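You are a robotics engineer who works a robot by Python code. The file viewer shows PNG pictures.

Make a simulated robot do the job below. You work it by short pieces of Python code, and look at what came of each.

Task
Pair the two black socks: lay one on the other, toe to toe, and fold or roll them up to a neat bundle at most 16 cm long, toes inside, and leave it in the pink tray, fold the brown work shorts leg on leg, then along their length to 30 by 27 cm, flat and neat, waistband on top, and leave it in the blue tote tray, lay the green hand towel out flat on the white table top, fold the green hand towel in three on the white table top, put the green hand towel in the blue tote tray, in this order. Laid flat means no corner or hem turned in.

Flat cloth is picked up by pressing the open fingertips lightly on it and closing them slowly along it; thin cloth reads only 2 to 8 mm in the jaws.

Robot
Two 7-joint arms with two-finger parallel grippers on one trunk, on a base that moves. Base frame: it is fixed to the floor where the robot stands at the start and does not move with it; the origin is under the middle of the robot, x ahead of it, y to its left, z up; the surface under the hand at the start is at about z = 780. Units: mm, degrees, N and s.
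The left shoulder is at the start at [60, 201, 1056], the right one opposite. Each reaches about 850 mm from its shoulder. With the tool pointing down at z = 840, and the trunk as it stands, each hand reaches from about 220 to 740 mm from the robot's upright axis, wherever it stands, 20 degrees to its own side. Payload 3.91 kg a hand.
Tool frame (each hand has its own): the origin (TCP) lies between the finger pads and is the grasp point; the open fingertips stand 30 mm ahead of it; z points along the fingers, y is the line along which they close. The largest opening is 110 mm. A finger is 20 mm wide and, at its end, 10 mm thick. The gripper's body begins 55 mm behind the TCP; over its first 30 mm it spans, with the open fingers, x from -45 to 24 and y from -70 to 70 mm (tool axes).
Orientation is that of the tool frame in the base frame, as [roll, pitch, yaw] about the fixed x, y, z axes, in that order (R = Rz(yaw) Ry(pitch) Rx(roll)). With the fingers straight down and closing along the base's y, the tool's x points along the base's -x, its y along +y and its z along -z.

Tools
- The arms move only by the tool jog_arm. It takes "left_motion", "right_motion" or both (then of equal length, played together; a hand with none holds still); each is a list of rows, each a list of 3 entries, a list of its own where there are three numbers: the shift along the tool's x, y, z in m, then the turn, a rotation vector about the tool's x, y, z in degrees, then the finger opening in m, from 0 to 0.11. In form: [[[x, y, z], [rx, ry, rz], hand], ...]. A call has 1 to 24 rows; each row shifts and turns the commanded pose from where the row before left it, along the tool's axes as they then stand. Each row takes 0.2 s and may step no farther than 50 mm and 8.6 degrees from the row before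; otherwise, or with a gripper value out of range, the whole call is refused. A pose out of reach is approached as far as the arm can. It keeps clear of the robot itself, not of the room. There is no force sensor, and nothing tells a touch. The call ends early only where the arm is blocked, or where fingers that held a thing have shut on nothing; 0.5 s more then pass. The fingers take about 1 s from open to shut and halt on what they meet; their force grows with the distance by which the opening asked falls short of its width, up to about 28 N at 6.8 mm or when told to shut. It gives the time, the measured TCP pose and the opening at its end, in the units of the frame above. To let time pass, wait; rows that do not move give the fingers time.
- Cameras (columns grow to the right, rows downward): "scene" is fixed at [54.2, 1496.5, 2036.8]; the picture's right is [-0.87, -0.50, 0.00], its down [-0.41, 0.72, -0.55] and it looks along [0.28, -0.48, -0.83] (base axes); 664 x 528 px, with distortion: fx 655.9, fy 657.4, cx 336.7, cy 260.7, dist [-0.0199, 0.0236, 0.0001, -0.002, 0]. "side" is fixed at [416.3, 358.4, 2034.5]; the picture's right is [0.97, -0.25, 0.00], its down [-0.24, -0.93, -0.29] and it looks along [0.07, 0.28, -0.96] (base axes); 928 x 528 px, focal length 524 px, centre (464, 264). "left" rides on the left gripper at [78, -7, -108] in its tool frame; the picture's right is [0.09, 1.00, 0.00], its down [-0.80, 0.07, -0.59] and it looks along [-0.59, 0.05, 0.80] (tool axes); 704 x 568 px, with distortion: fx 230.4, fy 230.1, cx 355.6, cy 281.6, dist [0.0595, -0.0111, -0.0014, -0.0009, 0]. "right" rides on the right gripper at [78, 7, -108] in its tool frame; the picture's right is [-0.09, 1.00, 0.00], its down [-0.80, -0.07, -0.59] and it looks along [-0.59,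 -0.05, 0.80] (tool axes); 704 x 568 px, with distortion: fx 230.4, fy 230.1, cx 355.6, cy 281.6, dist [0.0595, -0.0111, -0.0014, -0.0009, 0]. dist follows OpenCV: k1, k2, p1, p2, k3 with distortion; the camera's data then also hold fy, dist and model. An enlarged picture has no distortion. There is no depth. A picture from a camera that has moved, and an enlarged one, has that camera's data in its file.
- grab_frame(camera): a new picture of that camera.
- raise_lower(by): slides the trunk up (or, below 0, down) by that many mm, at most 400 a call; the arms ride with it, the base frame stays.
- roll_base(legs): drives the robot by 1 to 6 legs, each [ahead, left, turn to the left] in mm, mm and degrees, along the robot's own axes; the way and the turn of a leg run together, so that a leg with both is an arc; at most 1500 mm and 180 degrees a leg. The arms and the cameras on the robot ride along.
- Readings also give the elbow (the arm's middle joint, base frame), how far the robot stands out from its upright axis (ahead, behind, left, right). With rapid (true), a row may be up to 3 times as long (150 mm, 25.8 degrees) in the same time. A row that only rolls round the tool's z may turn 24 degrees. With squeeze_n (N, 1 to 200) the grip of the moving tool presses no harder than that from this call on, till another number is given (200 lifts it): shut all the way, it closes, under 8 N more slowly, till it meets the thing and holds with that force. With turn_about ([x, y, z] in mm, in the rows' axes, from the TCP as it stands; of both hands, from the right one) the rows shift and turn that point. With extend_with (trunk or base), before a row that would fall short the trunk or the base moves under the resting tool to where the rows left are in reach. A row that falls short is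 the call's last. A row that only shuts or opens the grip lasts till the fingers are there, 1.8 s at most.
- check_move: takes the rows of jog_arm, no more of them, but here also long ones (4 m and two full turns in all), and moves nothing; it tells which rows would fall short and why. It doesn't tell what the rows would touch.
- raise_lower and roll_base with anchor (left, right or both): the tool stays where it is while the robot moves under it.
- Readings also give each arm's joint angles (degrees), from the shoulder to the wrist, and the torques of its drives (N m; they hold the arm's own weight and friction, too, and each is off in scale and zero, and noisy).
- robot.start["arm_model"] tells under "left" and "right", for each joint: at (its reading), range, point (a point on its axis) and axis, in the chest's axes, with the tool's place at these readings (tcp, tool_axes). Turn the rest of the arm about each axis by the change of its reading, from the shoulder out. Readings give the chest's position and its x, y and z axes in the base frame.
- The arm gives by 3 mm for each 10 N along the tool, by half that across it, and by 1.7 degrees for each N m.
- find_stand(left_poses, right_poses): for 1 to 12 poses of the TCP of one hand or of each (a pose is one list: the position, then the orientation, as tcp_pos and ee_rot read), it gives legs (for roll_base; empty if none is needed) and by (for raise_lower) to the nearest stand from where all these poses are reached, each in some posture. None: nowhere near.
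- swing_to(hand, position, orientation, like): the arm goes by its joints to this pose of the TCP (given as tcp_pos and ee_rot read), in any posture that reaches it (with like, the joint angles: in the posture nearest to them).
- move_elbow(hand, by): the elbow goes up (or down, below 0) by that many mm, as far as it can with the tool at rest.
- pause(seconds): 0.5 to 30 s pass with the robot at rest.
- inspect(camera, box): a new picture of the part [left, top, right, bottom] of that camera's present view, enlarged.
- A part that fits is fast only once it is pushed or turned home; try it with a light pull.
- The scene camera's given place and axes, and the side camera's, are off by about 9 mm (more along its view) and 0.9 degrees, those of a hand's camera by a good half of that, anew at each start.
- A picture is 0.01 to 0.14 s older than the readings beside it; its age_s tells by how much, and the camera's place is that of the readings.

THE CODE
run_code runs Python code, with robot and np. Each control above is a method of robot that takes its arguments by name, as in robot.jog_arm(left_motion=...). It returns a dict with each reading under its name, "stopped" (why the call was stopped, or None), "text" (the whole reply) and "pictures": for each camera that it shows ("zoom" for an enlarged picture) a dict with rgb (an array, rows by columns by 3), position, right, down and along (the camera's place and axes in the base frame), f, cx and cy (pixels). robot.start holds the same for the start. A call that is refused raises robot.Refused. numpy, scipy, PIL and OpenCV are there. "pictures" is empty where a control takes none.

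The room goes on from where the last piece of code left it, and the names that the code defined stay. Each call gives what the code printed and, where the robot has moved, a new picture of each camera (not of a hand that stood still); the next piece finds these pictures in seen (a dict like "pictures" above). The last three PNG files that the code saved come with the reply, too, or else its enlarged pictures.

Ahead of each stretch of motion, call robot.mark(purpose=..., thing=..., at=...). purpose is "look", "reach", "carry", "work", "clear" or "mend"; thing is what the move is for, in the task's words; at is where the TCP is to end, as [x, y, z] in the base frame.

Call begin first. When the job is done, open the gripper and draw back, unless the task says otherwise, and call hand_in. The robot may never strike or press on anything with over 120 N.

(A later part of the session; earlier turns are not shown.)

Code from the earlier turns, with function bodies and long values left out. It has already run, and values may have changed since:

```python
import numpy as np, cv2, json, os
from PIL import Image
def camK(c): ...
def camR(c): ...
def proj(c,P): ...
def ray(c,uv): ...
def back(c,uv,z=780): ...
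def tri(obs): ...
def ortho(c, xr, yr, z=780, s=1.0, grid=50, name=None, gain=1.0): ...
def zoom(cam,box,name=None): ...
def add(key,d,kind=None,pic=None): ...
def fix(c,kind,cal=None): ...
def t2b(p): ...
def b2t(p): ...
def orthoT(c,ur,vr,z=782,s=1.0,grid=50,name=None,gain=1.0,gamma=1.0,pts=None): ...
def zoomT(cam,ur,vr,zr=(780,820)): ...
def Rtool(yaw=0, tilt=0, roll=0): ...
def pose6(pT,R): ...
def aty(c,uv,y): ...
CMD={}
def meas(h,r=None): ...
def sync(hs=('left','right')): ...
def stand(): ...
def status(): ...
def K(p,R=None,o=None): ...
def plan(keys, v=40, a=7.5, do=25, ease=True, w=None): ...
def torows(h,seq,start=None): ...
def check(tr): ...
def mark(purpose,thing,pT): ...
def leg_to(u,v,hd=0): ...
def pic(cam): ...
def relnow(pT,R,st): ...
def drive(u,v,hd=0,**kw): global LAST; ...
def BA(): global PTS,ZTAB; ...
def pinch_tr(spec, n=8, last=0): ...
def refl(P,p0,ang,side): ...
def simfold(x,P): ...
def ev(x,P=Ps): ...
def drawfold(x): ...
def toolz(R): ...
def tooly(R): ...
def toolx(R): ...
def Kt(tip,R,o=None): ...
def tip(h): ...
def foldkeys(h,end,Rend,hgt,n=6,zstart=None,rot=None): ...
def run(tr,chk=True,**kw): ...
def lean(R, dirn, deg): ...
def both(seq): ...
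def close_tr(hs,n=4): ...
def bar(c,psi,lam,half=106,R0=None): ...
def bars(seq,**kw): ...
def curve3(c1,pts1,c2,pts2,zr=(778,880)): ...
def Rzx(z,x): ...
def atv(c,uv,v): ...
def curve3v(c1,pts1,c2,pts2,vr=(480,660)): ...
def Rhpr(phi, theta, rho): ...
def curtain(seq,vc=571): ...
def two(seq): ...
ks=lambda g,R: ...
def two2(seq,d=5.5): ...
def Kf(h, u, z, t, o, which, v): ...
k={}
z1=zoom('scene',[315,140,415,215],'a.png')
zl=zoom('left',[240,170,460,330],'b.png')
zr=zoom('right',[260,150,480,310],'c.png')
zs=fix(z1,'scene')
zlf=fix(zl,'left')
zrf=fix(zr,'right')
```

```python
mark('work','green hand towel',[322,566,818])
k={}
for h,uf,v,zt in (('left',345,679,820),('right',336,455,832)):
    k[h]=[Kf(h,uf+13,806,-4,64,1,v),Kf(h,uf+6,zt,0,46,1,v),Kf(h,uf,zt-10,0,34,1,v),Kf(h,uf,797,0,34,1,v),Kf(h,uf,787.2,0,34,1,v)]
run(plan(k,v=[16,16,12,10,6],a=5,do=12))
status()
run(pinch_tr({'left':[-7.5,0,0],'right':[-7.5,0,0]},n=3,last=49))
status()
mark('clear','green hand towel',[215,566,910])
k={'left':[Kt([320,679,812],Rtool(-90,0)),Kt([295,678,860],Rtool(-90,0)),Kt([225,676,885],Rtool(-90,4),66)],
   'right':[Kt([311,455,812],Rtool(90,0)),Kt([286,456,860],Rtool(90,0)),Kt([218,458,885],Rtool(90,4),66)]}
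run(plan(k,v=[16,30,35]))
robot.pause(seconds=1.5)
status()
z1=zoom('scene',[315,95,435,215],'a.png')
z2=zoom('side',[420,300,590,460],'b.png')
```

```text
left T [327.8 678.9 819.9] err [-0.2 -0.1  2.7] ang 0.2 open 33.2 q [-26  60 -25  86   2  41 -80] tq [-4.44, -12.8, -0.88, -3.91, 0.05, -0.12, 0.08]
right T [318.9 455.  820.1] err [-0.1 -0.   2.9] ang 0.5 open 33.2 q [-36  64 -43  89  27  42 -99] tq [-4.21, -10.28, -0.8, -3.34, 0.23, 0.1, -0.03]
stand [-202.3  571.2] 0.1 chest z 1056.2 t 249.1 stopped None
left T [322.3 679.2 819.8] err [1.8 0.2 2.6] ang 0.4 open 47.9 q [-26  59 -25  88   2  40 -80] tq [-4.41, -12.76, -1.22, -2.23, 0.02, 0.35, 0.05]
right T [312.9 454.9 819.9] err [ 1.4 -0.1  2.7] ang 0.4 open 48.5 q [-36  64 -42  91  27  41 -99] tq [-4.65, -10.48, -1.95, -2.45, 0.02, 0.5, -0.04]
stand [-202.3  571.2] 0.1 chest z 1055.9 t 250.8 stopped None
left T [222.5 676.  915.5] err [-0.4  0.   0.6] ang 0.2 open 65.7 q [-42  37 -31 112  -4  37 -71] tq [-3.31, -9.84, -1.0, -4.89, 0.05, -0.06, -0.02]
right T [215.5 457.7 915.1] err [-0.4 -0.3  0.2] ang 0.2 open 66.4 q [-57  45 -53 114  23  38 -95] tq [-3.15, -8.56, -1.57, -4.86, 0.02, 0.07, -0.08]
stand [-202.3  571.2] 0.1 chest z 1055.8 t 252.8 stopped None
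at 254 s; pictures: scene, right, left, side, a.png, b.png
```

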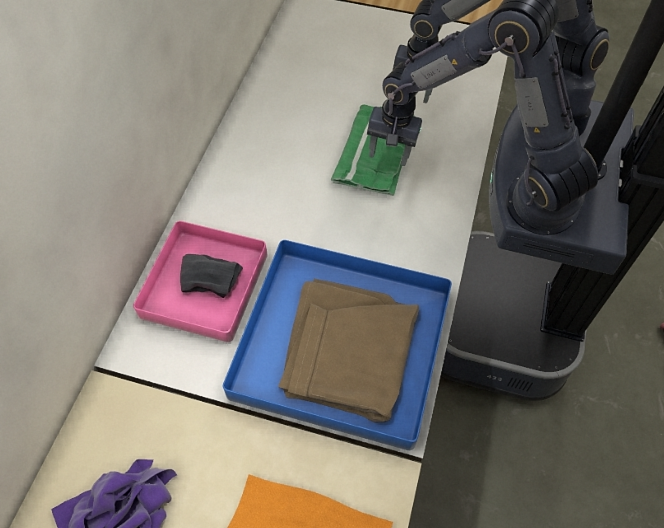

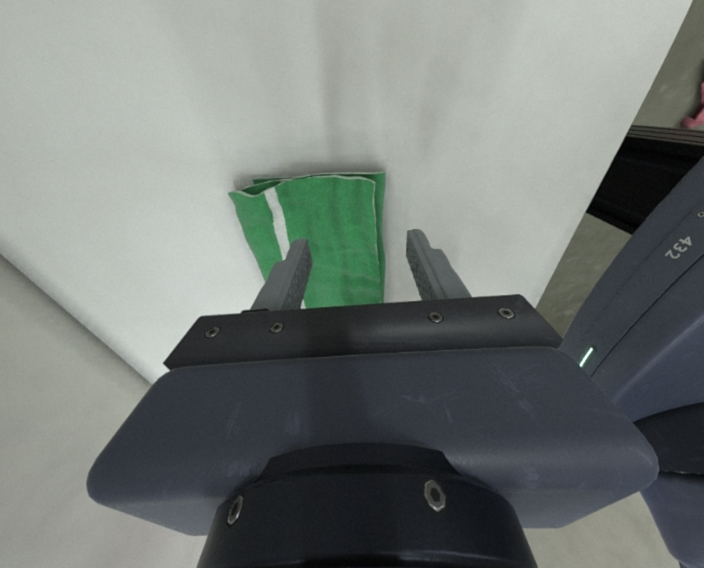

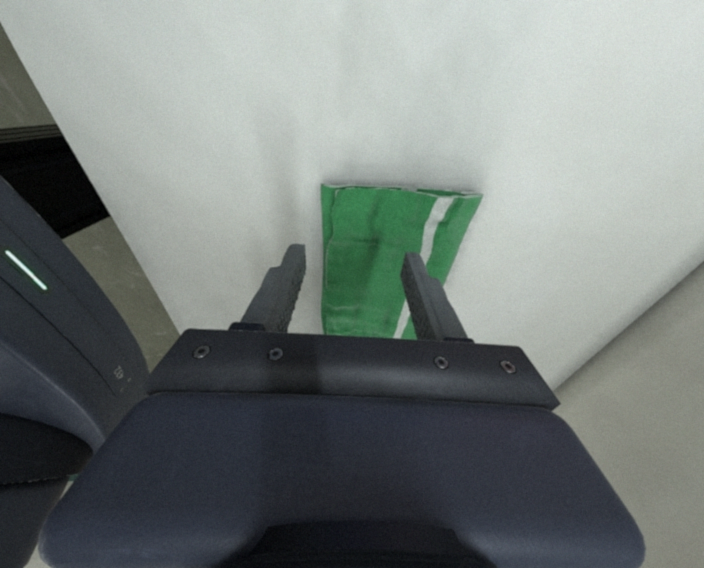

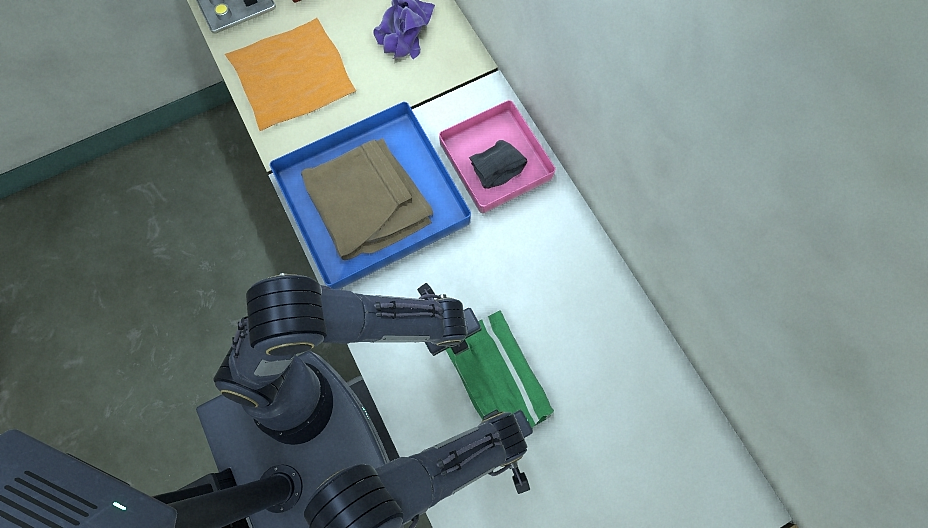

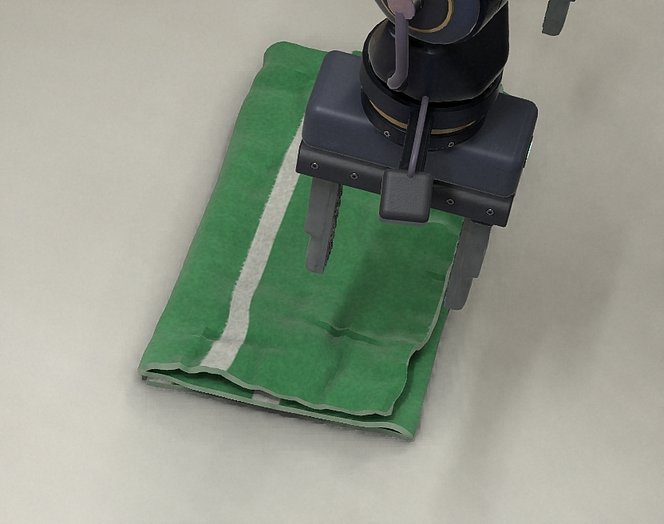

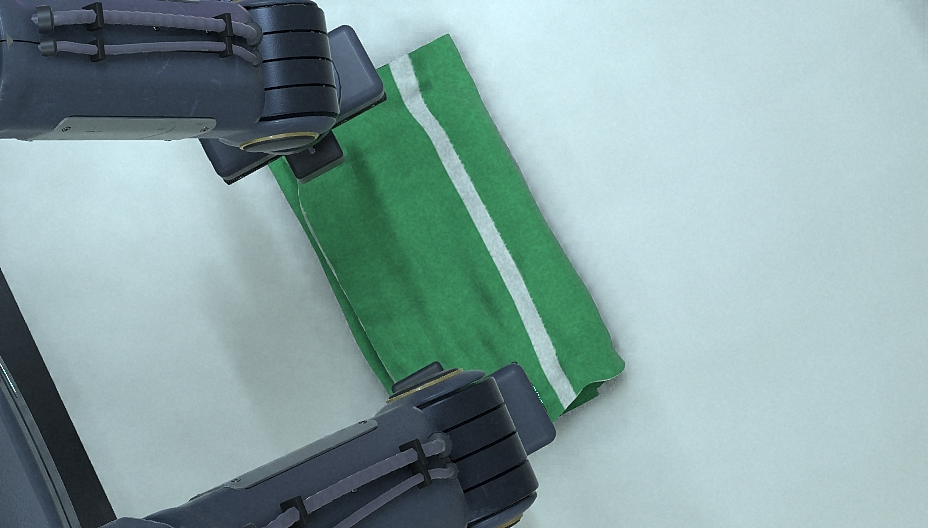

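```python
zs=fix(z1,'scene'); zd=fix(z2,'side')
a=orthoT(zs,(150,400),(400,740),z=790,s=1.6,grid=20); b=orthoT(zd,(150,400),(400,740),z=790,s=1.6,grid=20)
Image.fromarray(np.hstack([a,b])).save('a.png')
zl=zoom('left',[305,150,495,300],'b.png')
zr=zoom('right',[215,140,405,290],'c.png')
```

```text
at 254 s; pictures: a.png, b.png, c.png
```

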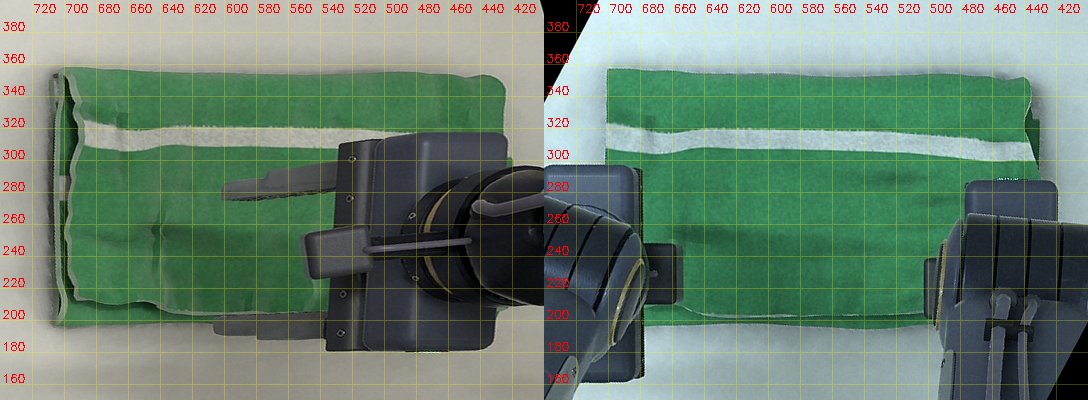

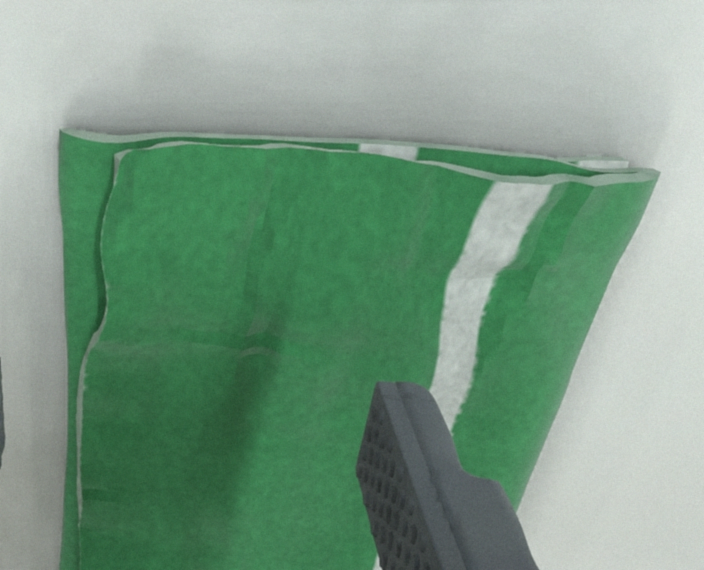

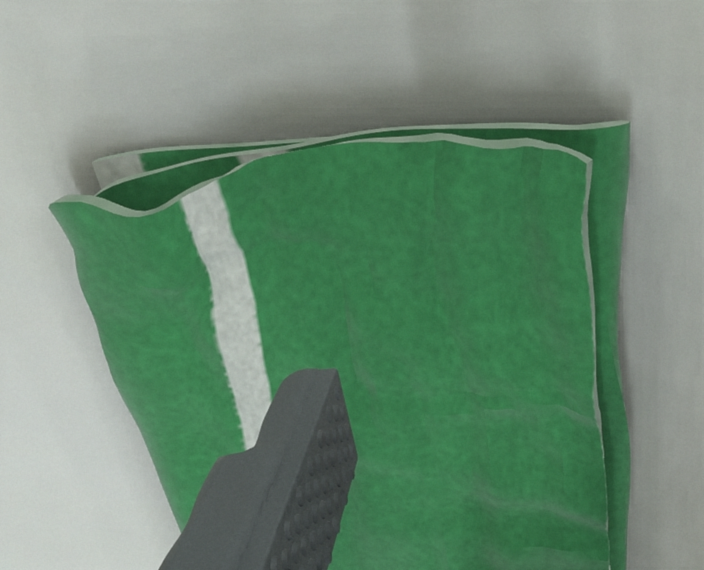

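```python
zlf=fix(zl,'left'); zrf=fix(zr,'right')
for nm,a,b in [('apex corner',(50,207),(624,369)),('crest',(135,215),(598,381)),('stripe far',(183,197),(574,400)),('stripe near',(218,180),(563,411)),('bottom corner',(93,160),(604,384))]:
    x,e=tri([(zrf,a),(zd,b)]); print('R',nm,b2t(x).round(1),np.round(e,1))
for nm,a,b in [('apex',(658,173),(141,371)),('stripe far',(553,184),(201,367)),('stripe near',(493,181),(226,372)),('flap corner',(116,154),(391,414)),('near fold',(60,130),(414,437))]:
    x,e=tri([(zlf,a),(zs,b)]); print('L',nm,b2t(x).round(1),np.round(e,1))
for nm,uv,z in [('near fold c',(629,122),786),('flap c',(590,160),795),('near fold in',(622,300),786),('flap in',(592,300),793),('near in2',(630,450),786),('flap in2',(605,450),793),('side',(450,137),792)]:
    print('R',nm,b2t(back(zrf,uv,z)).round(1))
for nm,uv,z in [('near in',(62,220),786),('flap in',(103,230),795),('near in2',(68,400),786),('flap in2',(82,400),793),('side',(250,146),792)]:
    print('L',nm,b2t(back(zlf,uv,z)).round(1))
```

```text
R apex corner [347.1 437.9 802.7] [0.5 0.5]
R crest [326.5 440.6 801.8] [2.1 2.1]
R stripe far [306.  436.3 811.2] [0.2 0.2]
R stripe near [296.1 433.4 810.1] [0.4 0.4]
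R bottom corner [333.2 432.1 794.7] [3.3 3.3]
L apex [356.8 699.1 788.4] [0.9 0.9]
L stripe far [321.9 697.9 801.8] [0.7 0.7]
L stripe near [307.2 697.  800.5] [0.1 0.1]
L flap corner [211.8 695.9 794.7] [0.1 0.1]
L near fold [197.2 697.1 780.6] [0.2 0.2]
R near fold c [195.3 432.4 786. ]
R flap c [205.5 438.7 795. ]
R near fold in [197.9 479.7 786. ]
R flap in [206.4 476.3 793. ]
R near in2 [196.2 530.2 786. ]
R flap in2 [204.2 525.5 793. ]
R side [240.7 431.3 792. ]
L near in [198.1 675.5 786. ]
L flap in [209.1 676.6 795. ]
L near in2 [199.6 619.6 786. ]
L flap in2 [204.1 623.9 793. ]
L side [245.5 699.3 792. ]
at 254 s; pictures: none, as the robot has not moved
```

```python
pL=np.array([217.,675,0]); pR=np.array([215.5,457,0])
mark('reach','green hand towel',[213,566,812])
k={'left':[Kt([pL[0],pL[1],806],Rtool(-90,7),56),Kt([pL[0],pL[1],782.8],Rtool(-90,7),56)],
   'right':[Kt([pR[0],pR[1],806],Rtool(90,7),56),Kt([pR[0],pR[1],782.8],Rtool(90,7),56)]}
run(plan(k,v=[28,8]))
status()
run(pinch_tr({'left':[-8,0,3.0],'right':[-8,0,3.0]},n=8))
status()
z1=zoom('scene',[345,155,425,215],'a.png')
zl=zoom('left',[290,190,450,320],'b.png')
zr=zoom('right',[270,160,430,290],'c.png')
```

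```text
left T [212.8 674.8 814.7] err [-0.5 -0.2  2.1] ang 0.5 open 57.8 q [-36  51 -28 117  -1  14 -71] tq [-4.16, -10.37, -1.08, -2.52, 0.04, -0.05, 0.06]
right T [211.9 457.1 814.7] err [0.1 0.1 2.1] ang 0.4 open 56.3 q [ -42   54  -37  118   30   16 -102] tq [-3.34, -7.8, -1.07, -1.76, 0.02, 0.25, 0.0]
stand [-202.3  571.2] 0.1 chest z 1056.3 t 255.9 stopped None
left T [207.2 674.6 818.9] err [ 1.9 -0.4  3.3] ang 0.3 open 9.7 q [-37  50 -28 118  -1  15 -71] tq [-2.27, -7.91, -0.84, -0.47, 0.08, 0.45, 0.07]
right T [205.7 457.8 817.6] err [1.8 0.8 2. ] ang 0.7 open 12.2 q [ -43   53  -37  119   30   15 -101] tq [-2.27, -7.51, -1.0, -0.86, 0.03, 0.57, 0.01]
stand [-202.3  571.2] 0.1 chest z 1056.0 t 258.9 stopped None
at 259 s; pictures: scene, right, left, side, a.png, b.png, c.png
```

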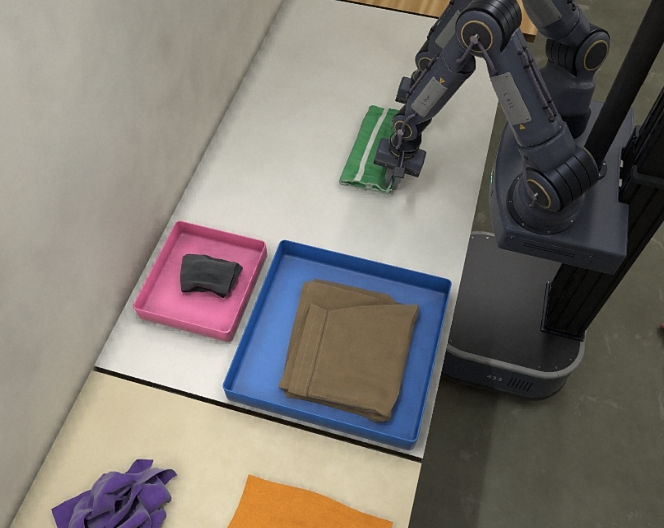

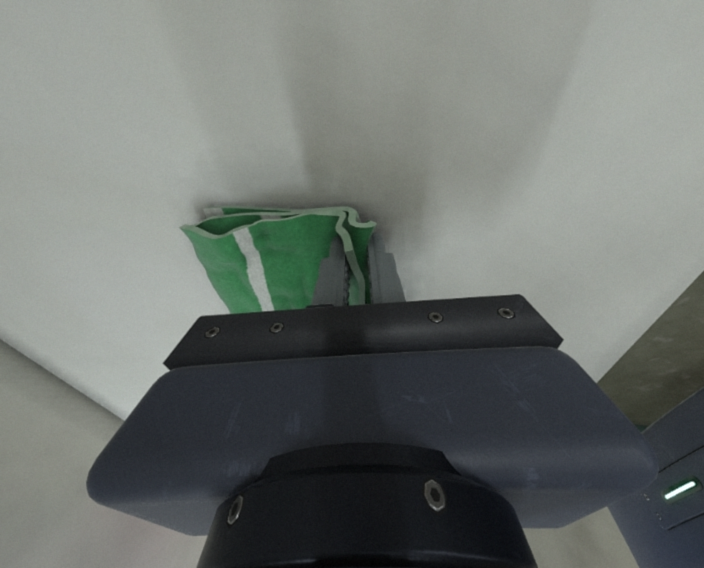

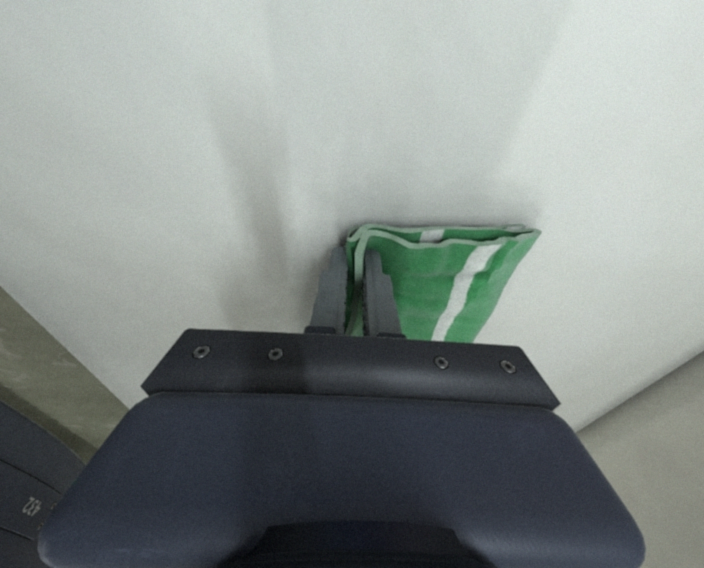

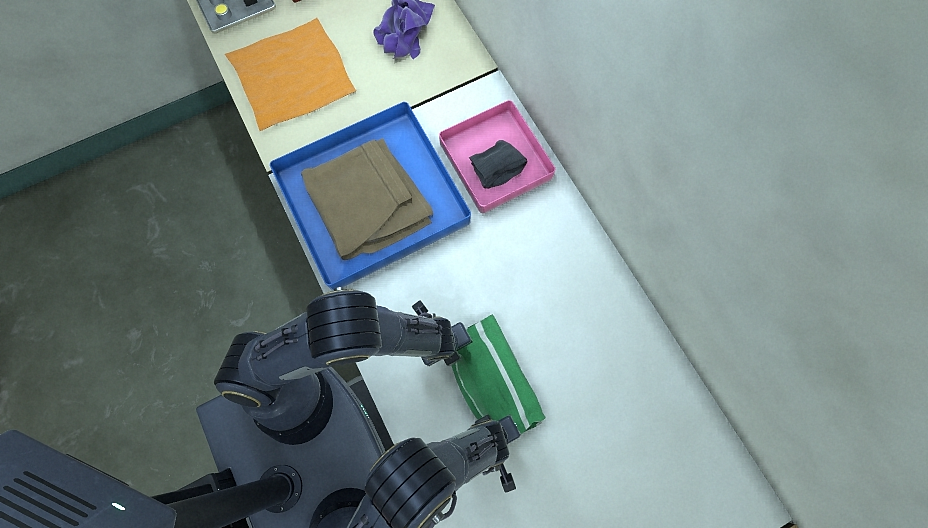

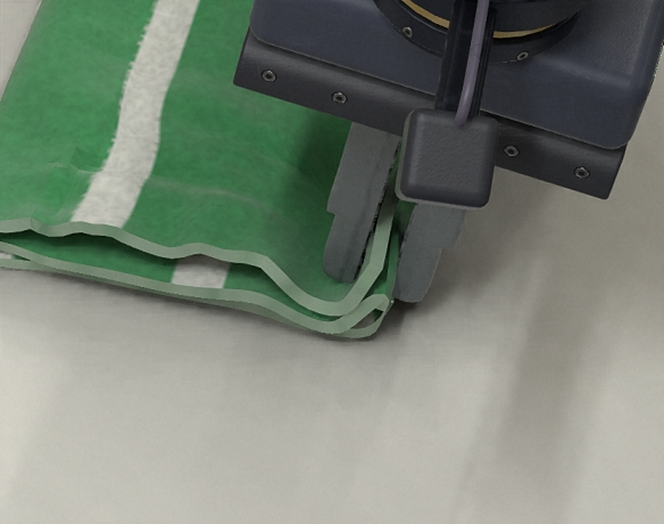

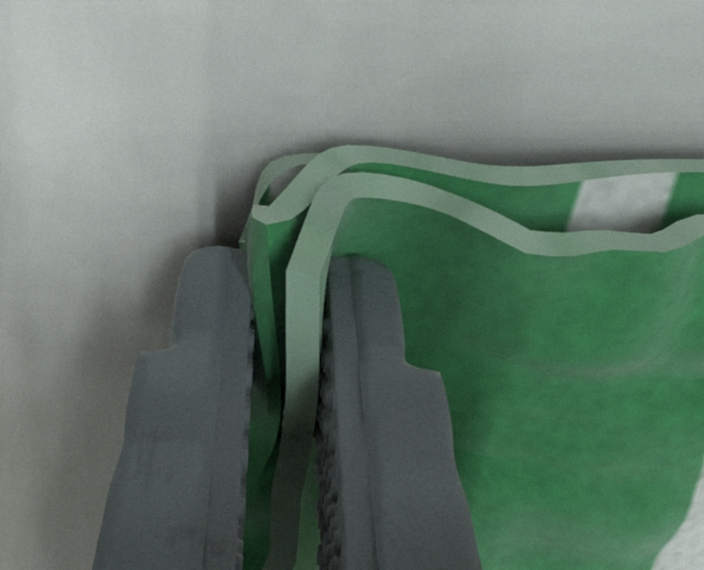

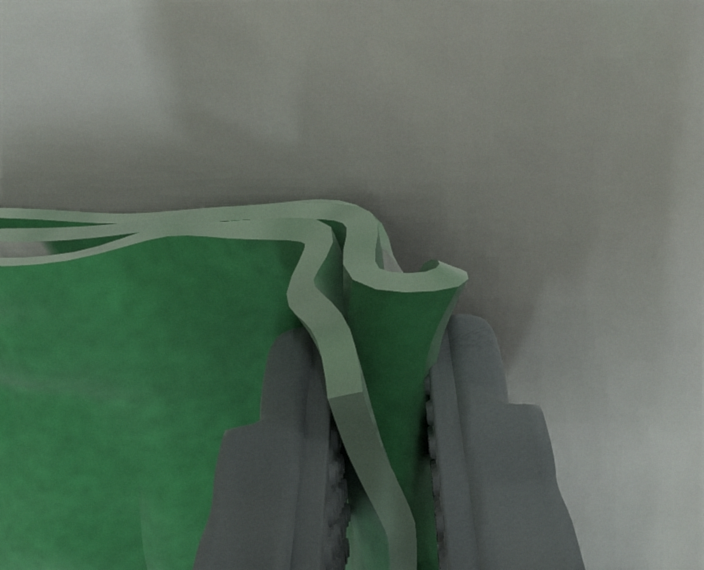

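```python
mark('carry','green hand towel',[322,566,1010])
k={'left':[Kt([210,675,810],Rtool(-90,7)),Kt([222,676,870],Rtool(-90,8)),Kt([255,676,935],Rtool(-90,10)),Kt([330,676,982],Rtool(-90,14))],
   'right':[Kt([209,457,810],Rtool(90,7)),Kt([222,456,870],Rtool(90,8)),Kt([255,456,935],Rtool(90,10)),Kt([330,456,982],Rtool(90,14))]}
run(plan(k,v=[14,22,26,26]))
status()
z1=zoom('scene',[290,50,430,200],'a.png')
z2=zoom('side',[290,100,480,290],'b.png')
z3=zoom('scene',[250,260,440,440],'c.png')
```

```text
left T [ 322.6  675.7 1011.3] err [-0.2 -0.3  0.2] ang 0.3 open 8.4 q [-43  36 -34  92  -5  48 -74] tq [-3.79, -10.52, -1.25, -6.78, -0.04, -0.47, 0.07]
right T [ 322.8  456.6 1010.9] err [ 0.   0.6 -0.2] ang 0.3 open 11.5 q [-56  44 -59  93  20  50 -94] tq [-3.17, -9.32, -2.06, -6.17, -0.01, -0.15, -0.14]
stand [-202.3  571.2] 0.1 chest z 1055.0 t 261.9 stopped None
at 263 s; pictures: scene, right, left, side, a.png, b.png, c.png
```

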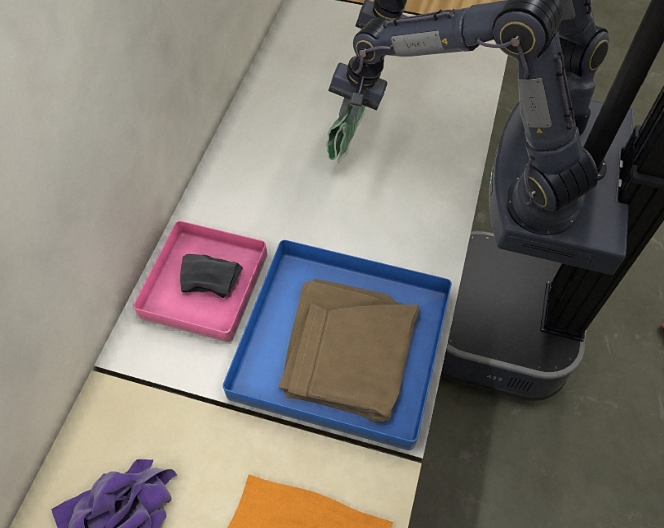

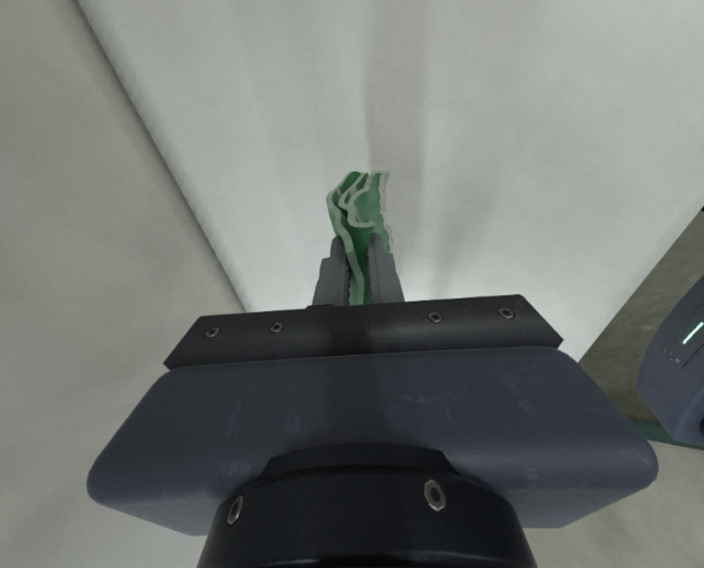

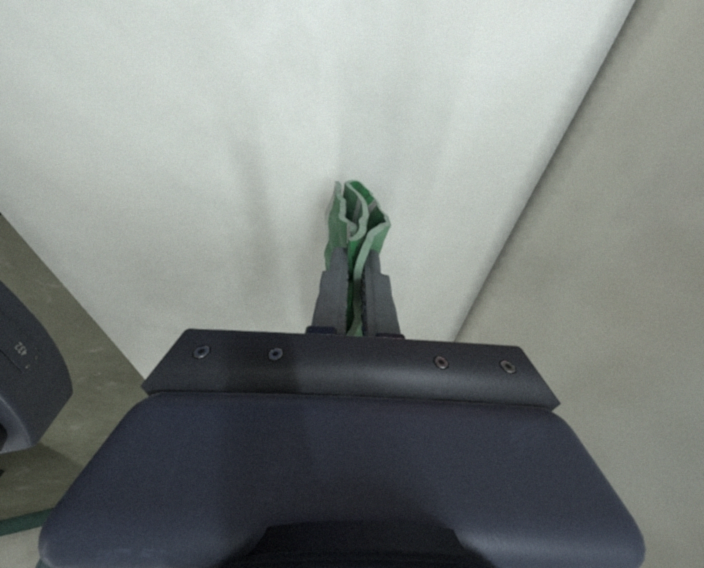

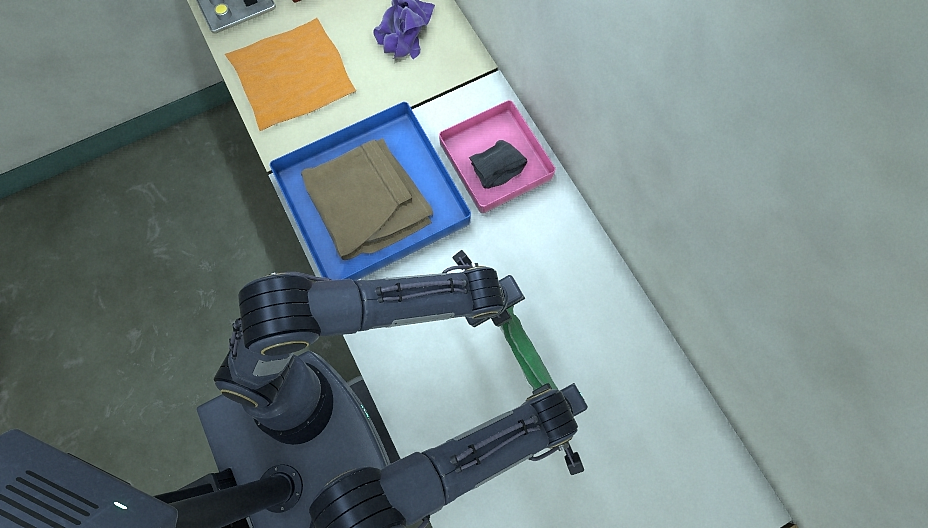

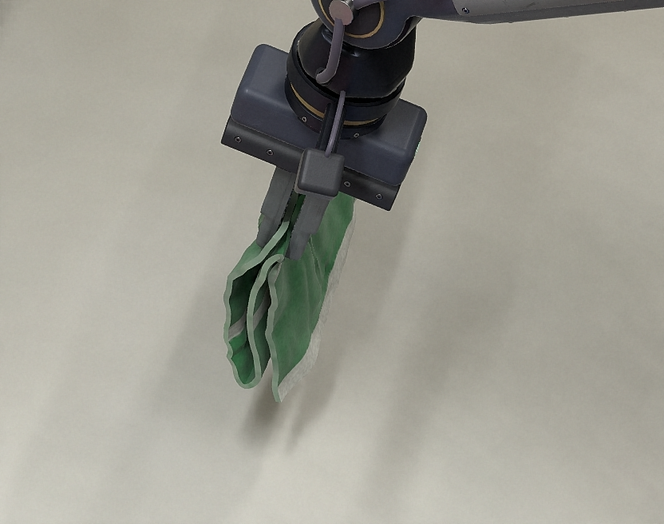

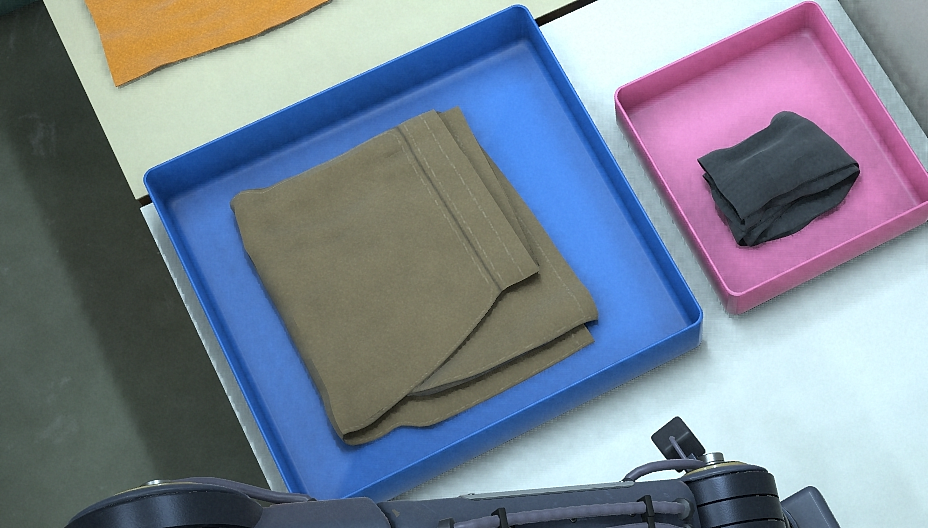

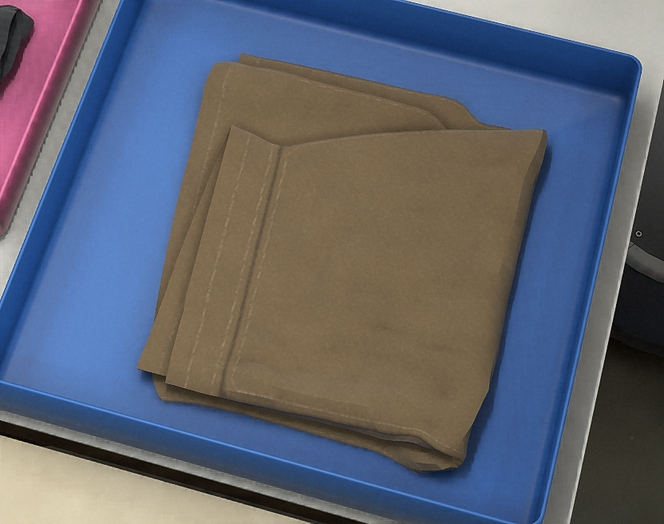

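```python
zs=fix(z1,'scene'); zd=fix(z2,'side'); zs3=fix(z3,'scene')
for nm,uv in [('free corner',(279,401)),('loop bottom',(247,388)),('fold top',(275,257))]:
    print(nm,np.round(atv(zs,uv,697),1))
for nm,a,b in [('waist corner R',(539,273),(231,126)),('waist seam R',(500,292),(281,146)),('near R',(343,434),(545,131)),('near L',(232,205),(462,457)),('waist L',(436,110),(166,383)),('waist seam L',(399,126),(222,392)),('leg corner',(598,319),(216,65))]:
    x,e=tri([(zd,a),(zs3,b)]); print(nm,b2t(x).round(1),np.round(e,1))
orthoT(zd,(0,420),(910,1320),z=805,s=1.5,grid=50,name='a.png')
zl=zoom('left',[290,160,450,290],'b.png')
zr=zoom('right',[280,160,440,290],'c.png')
```

```text
free corner [322.9 697.  852. ]
loop bottom [345.7 697.  858.1]
fold top [327.7 697.  988.4]
waist corner R [ 298.2 1056.3  806.7] [1. 1.]
waist seam R [ 258.9 1058.9  800.3] [0.9 0.9]
near R [ 75.1 997.1 808.9] [0.6 0.6]
near L [  75.6 1253.8  802.8] [0.2 0.2]
waist L [ 285.1 1257.7  799.2] [1.2 1.2]
waist seam L [ 245.8 1255.2  804.5] [1.6 1.6]
leg corner [328.5 998.3 787.3] [1.3 1.3]
at 266 s; pictures: a.png, b.png, c.png
```

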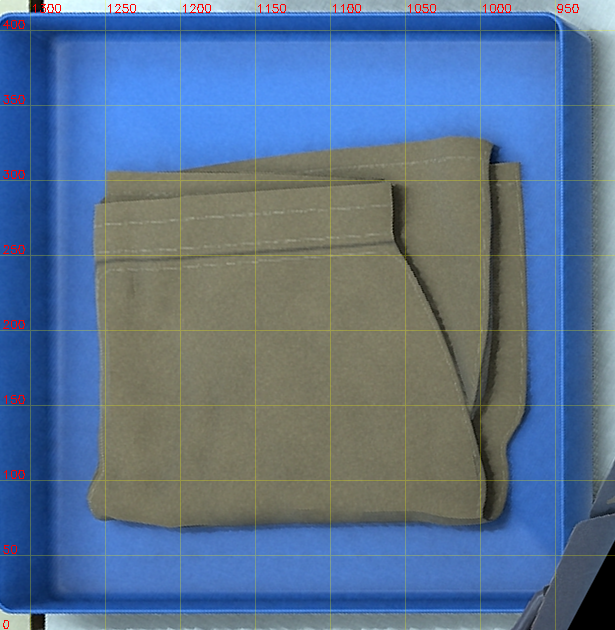

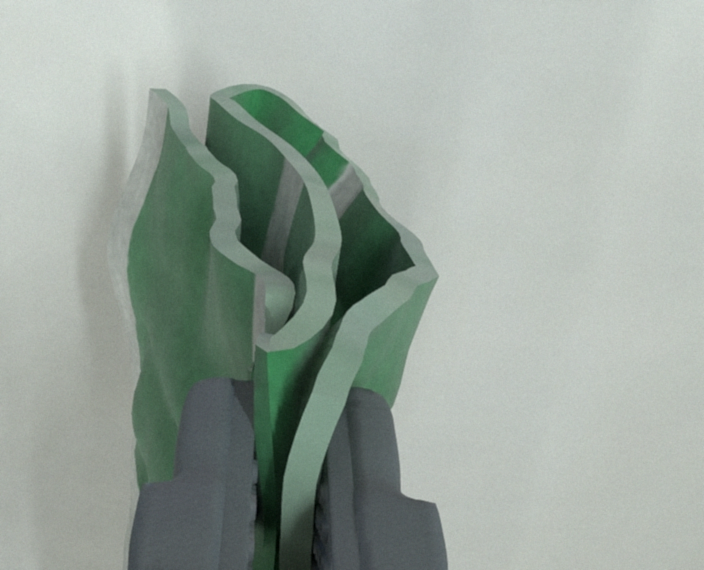

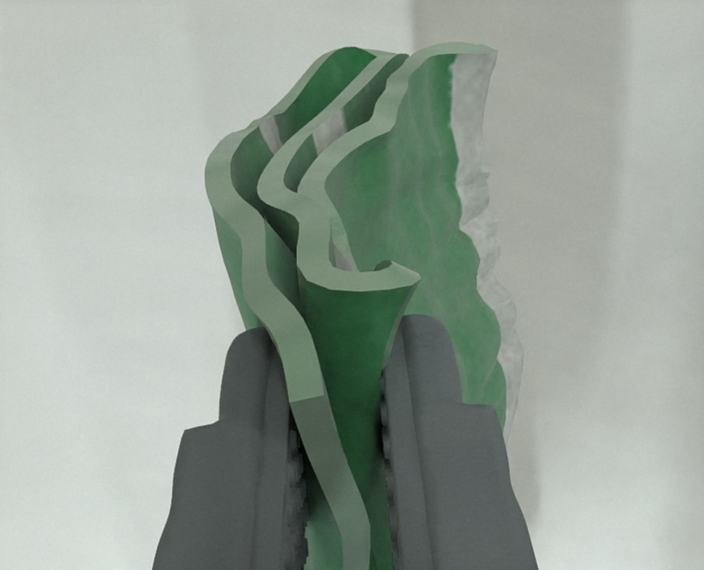

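```python
mark('carry','green hand towel',[265,1124,1030])
k={'left':[Kt([340,676,1002],Rtool(-90,16))],'right':[Kt([340,456,1002],Rtool(90,16))]}
run(plan(k,v=14))
drive(-272,1130,0.1)
status()
z1=zoom('scene',[250,200,450,440],'a.png')
```

```text
left T [ 258.7 1240.9 1030.9] err [0. 0. 0.] ang 0.0 open 8.4 q [-44  35 -34  90  -6  49 -74] tq [-4.48, -10.47, -0.99, -7.37, -0.09, -0.39, 0.08]
right T [ 260.  1021.4 1030.8] err [0. 0. 0.] ang 0.0 open 11.3 q [-57  43 -60  91  19  50 -93] tq [-3.07, -9.9, -2.24, -6.38, 0.09, -0.25, -0.11]
stand [-275.  1136.1] 0.5 chest z 1055.0 t 270.5 stopped None
at 271 s; pictures: scene, right, left, side, a.png
```

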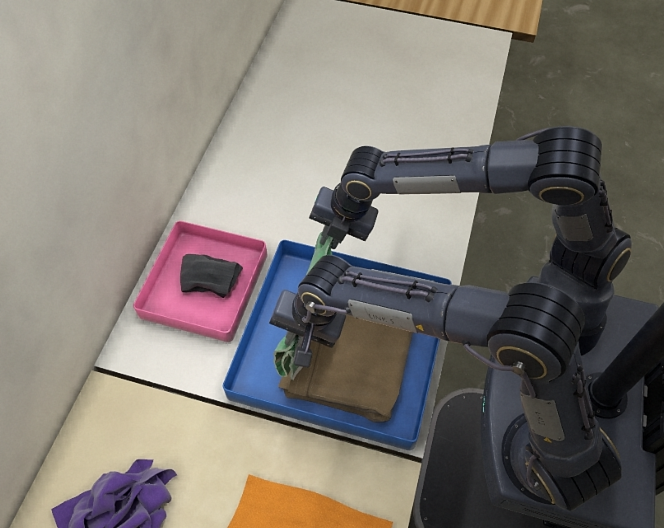

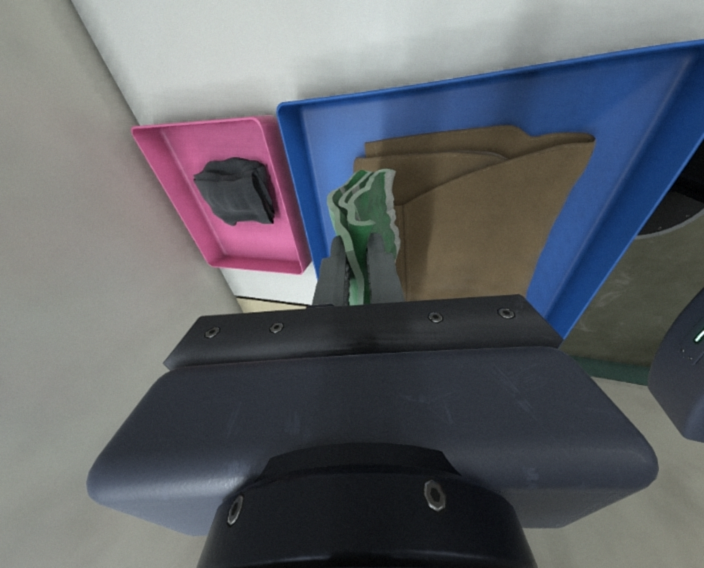

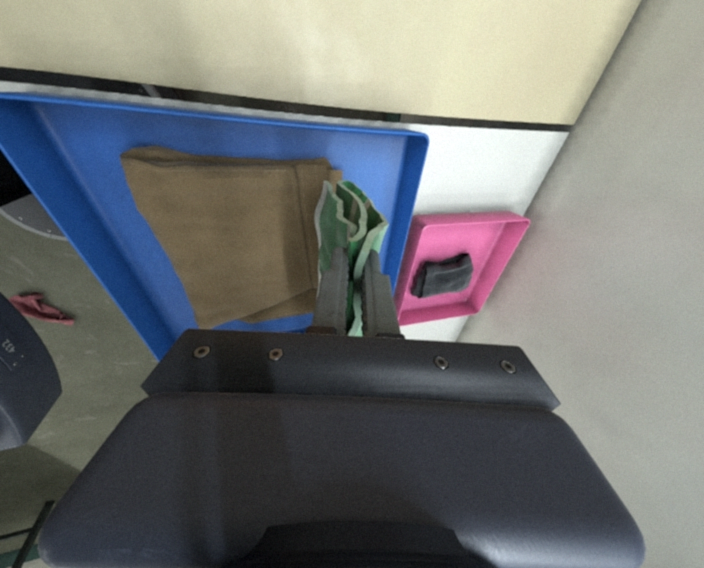

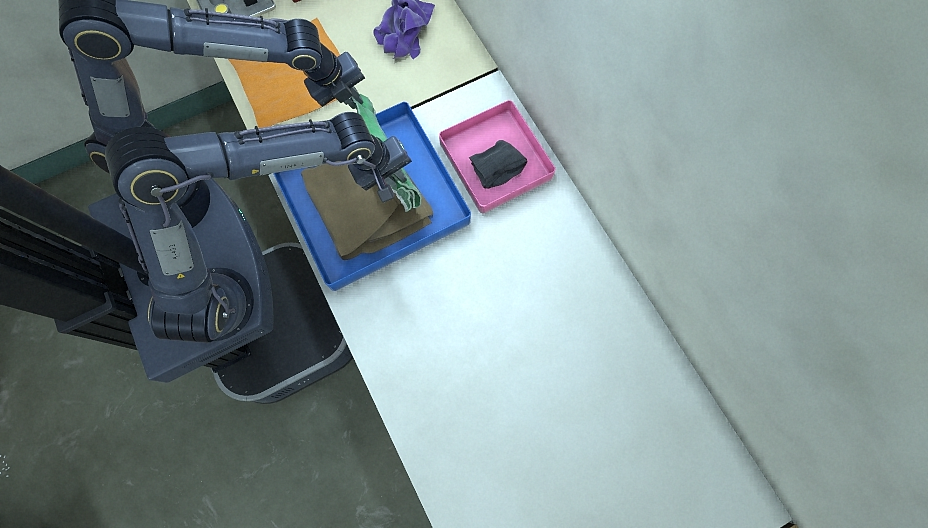

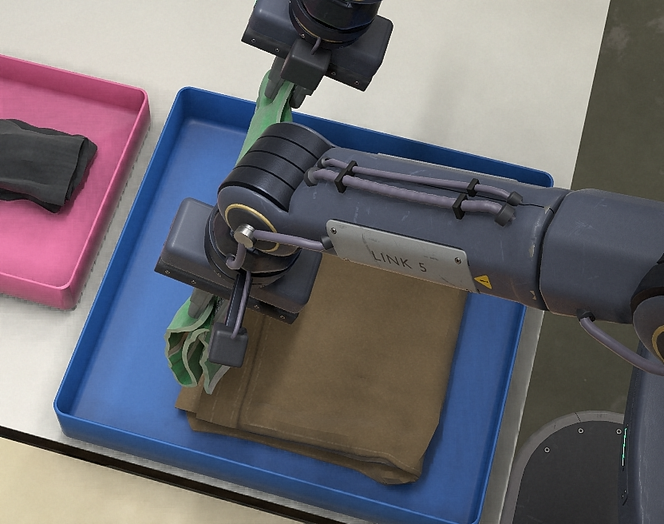

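```python
pL=np.array([120.,1234.5,0]); pR=np.array([120.,1015,0])
mark('carry','green hand towel',[105,1125,845])
seq=[(270,966,24),(254,936,30),(224,921,30),(189,897,30),(154,863,30),(130,833,30),(120,820,30)]
run(plan(two2(seq,d=0),v=[20,16,16,18,18,16,10],a=5))
status()
z1=zoom('scene',[290,320,430,440],'a.png')
z2=zoom('side',[290,130,450,280],'b.png')
```

```text
left T [ 105.6 1233.4  846.1] err [ 0.6 -1.1  0.1] ang 0.2 open 8.4 q [-62  56 -44 137  -6 -19 -52] tq [-2.58, -9.83, -3.23, -0.6, 0.12, -0.43, 0.08]
right T [ 105.6 1013.7  846.3] err [ 0.6 -1.3  0.3] ang 0.2 open 9.0 q [-44  46 -29 139  23 -23 -92] tq [-2.58, -8.17, -0.73, -1.21, 0.15, -0.54, -0.06]
stand [-271.7 1133.5] 0.5 chest z 1055.0 t 275.5 stopped None
at 275 s; pictures: scene, right, left, side, a.png, b.png
```

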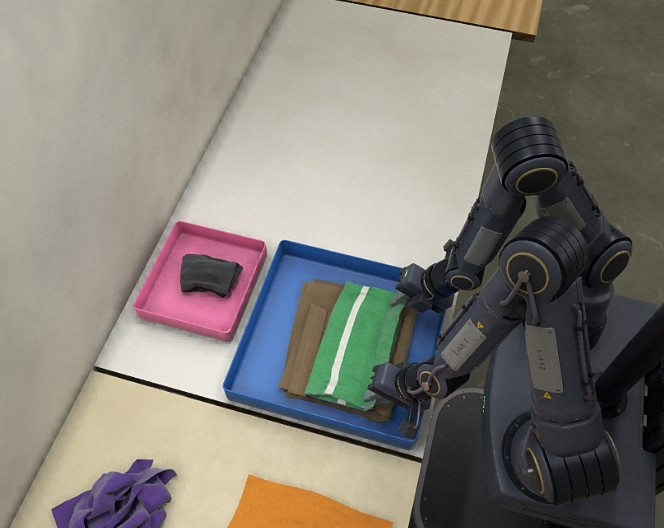

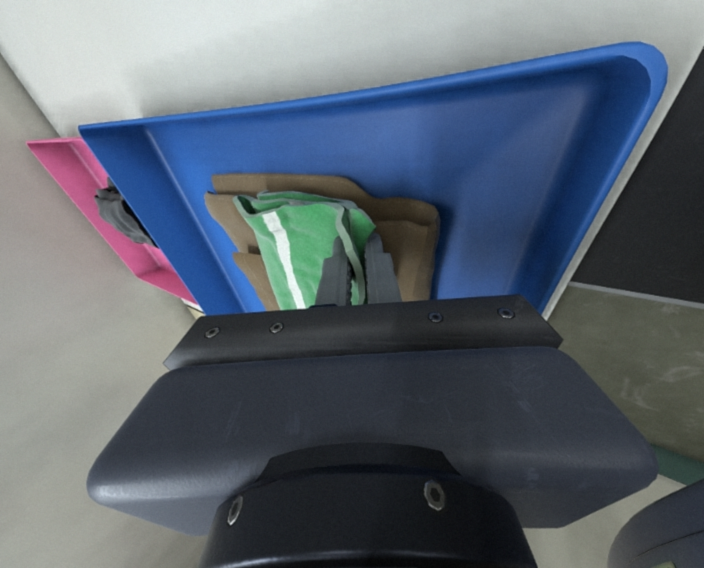

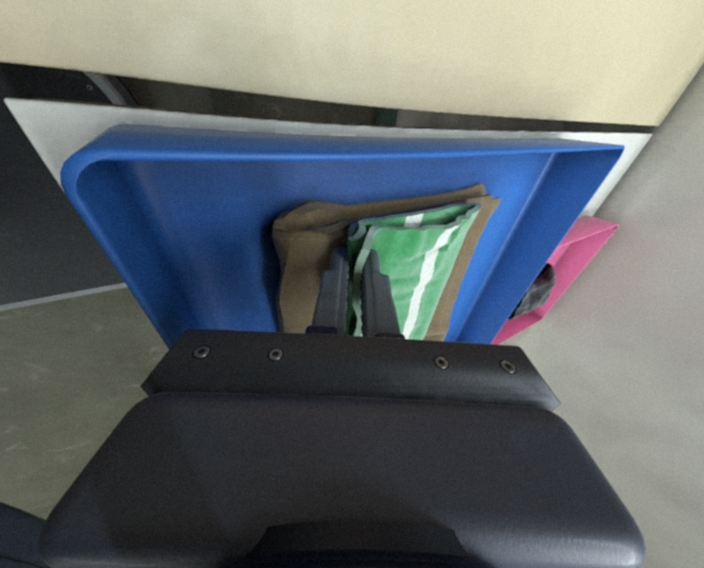

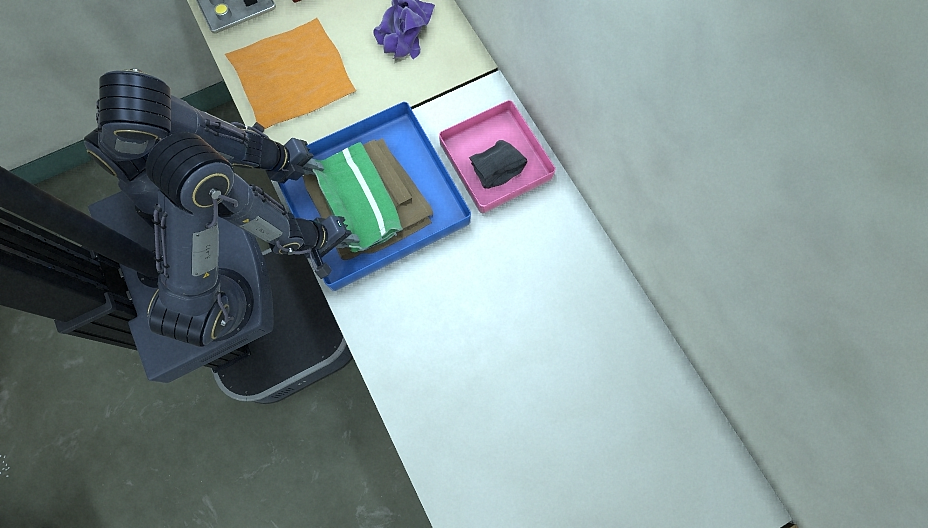

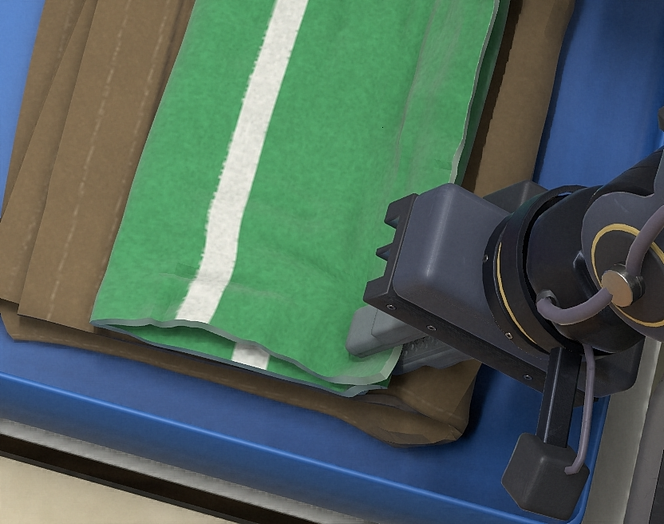

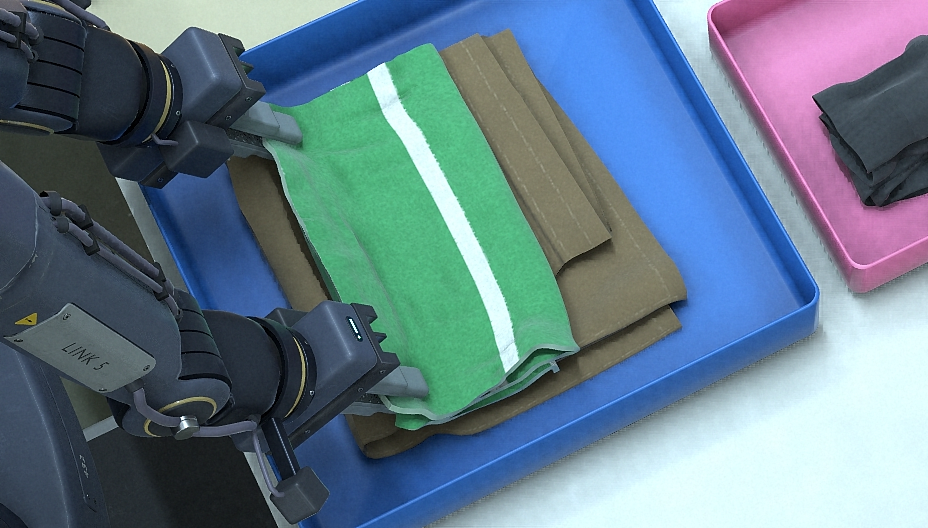

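```python
z2=zoom('side',[355,215,415,260],'a.png')
zl=zoom('left',[330,170,510,290],'b.png')
zr=zoom('right',[215,160,395,280],'c.png')
```

```text
at 275 s; pictures: a.png, b.png, c.png
```

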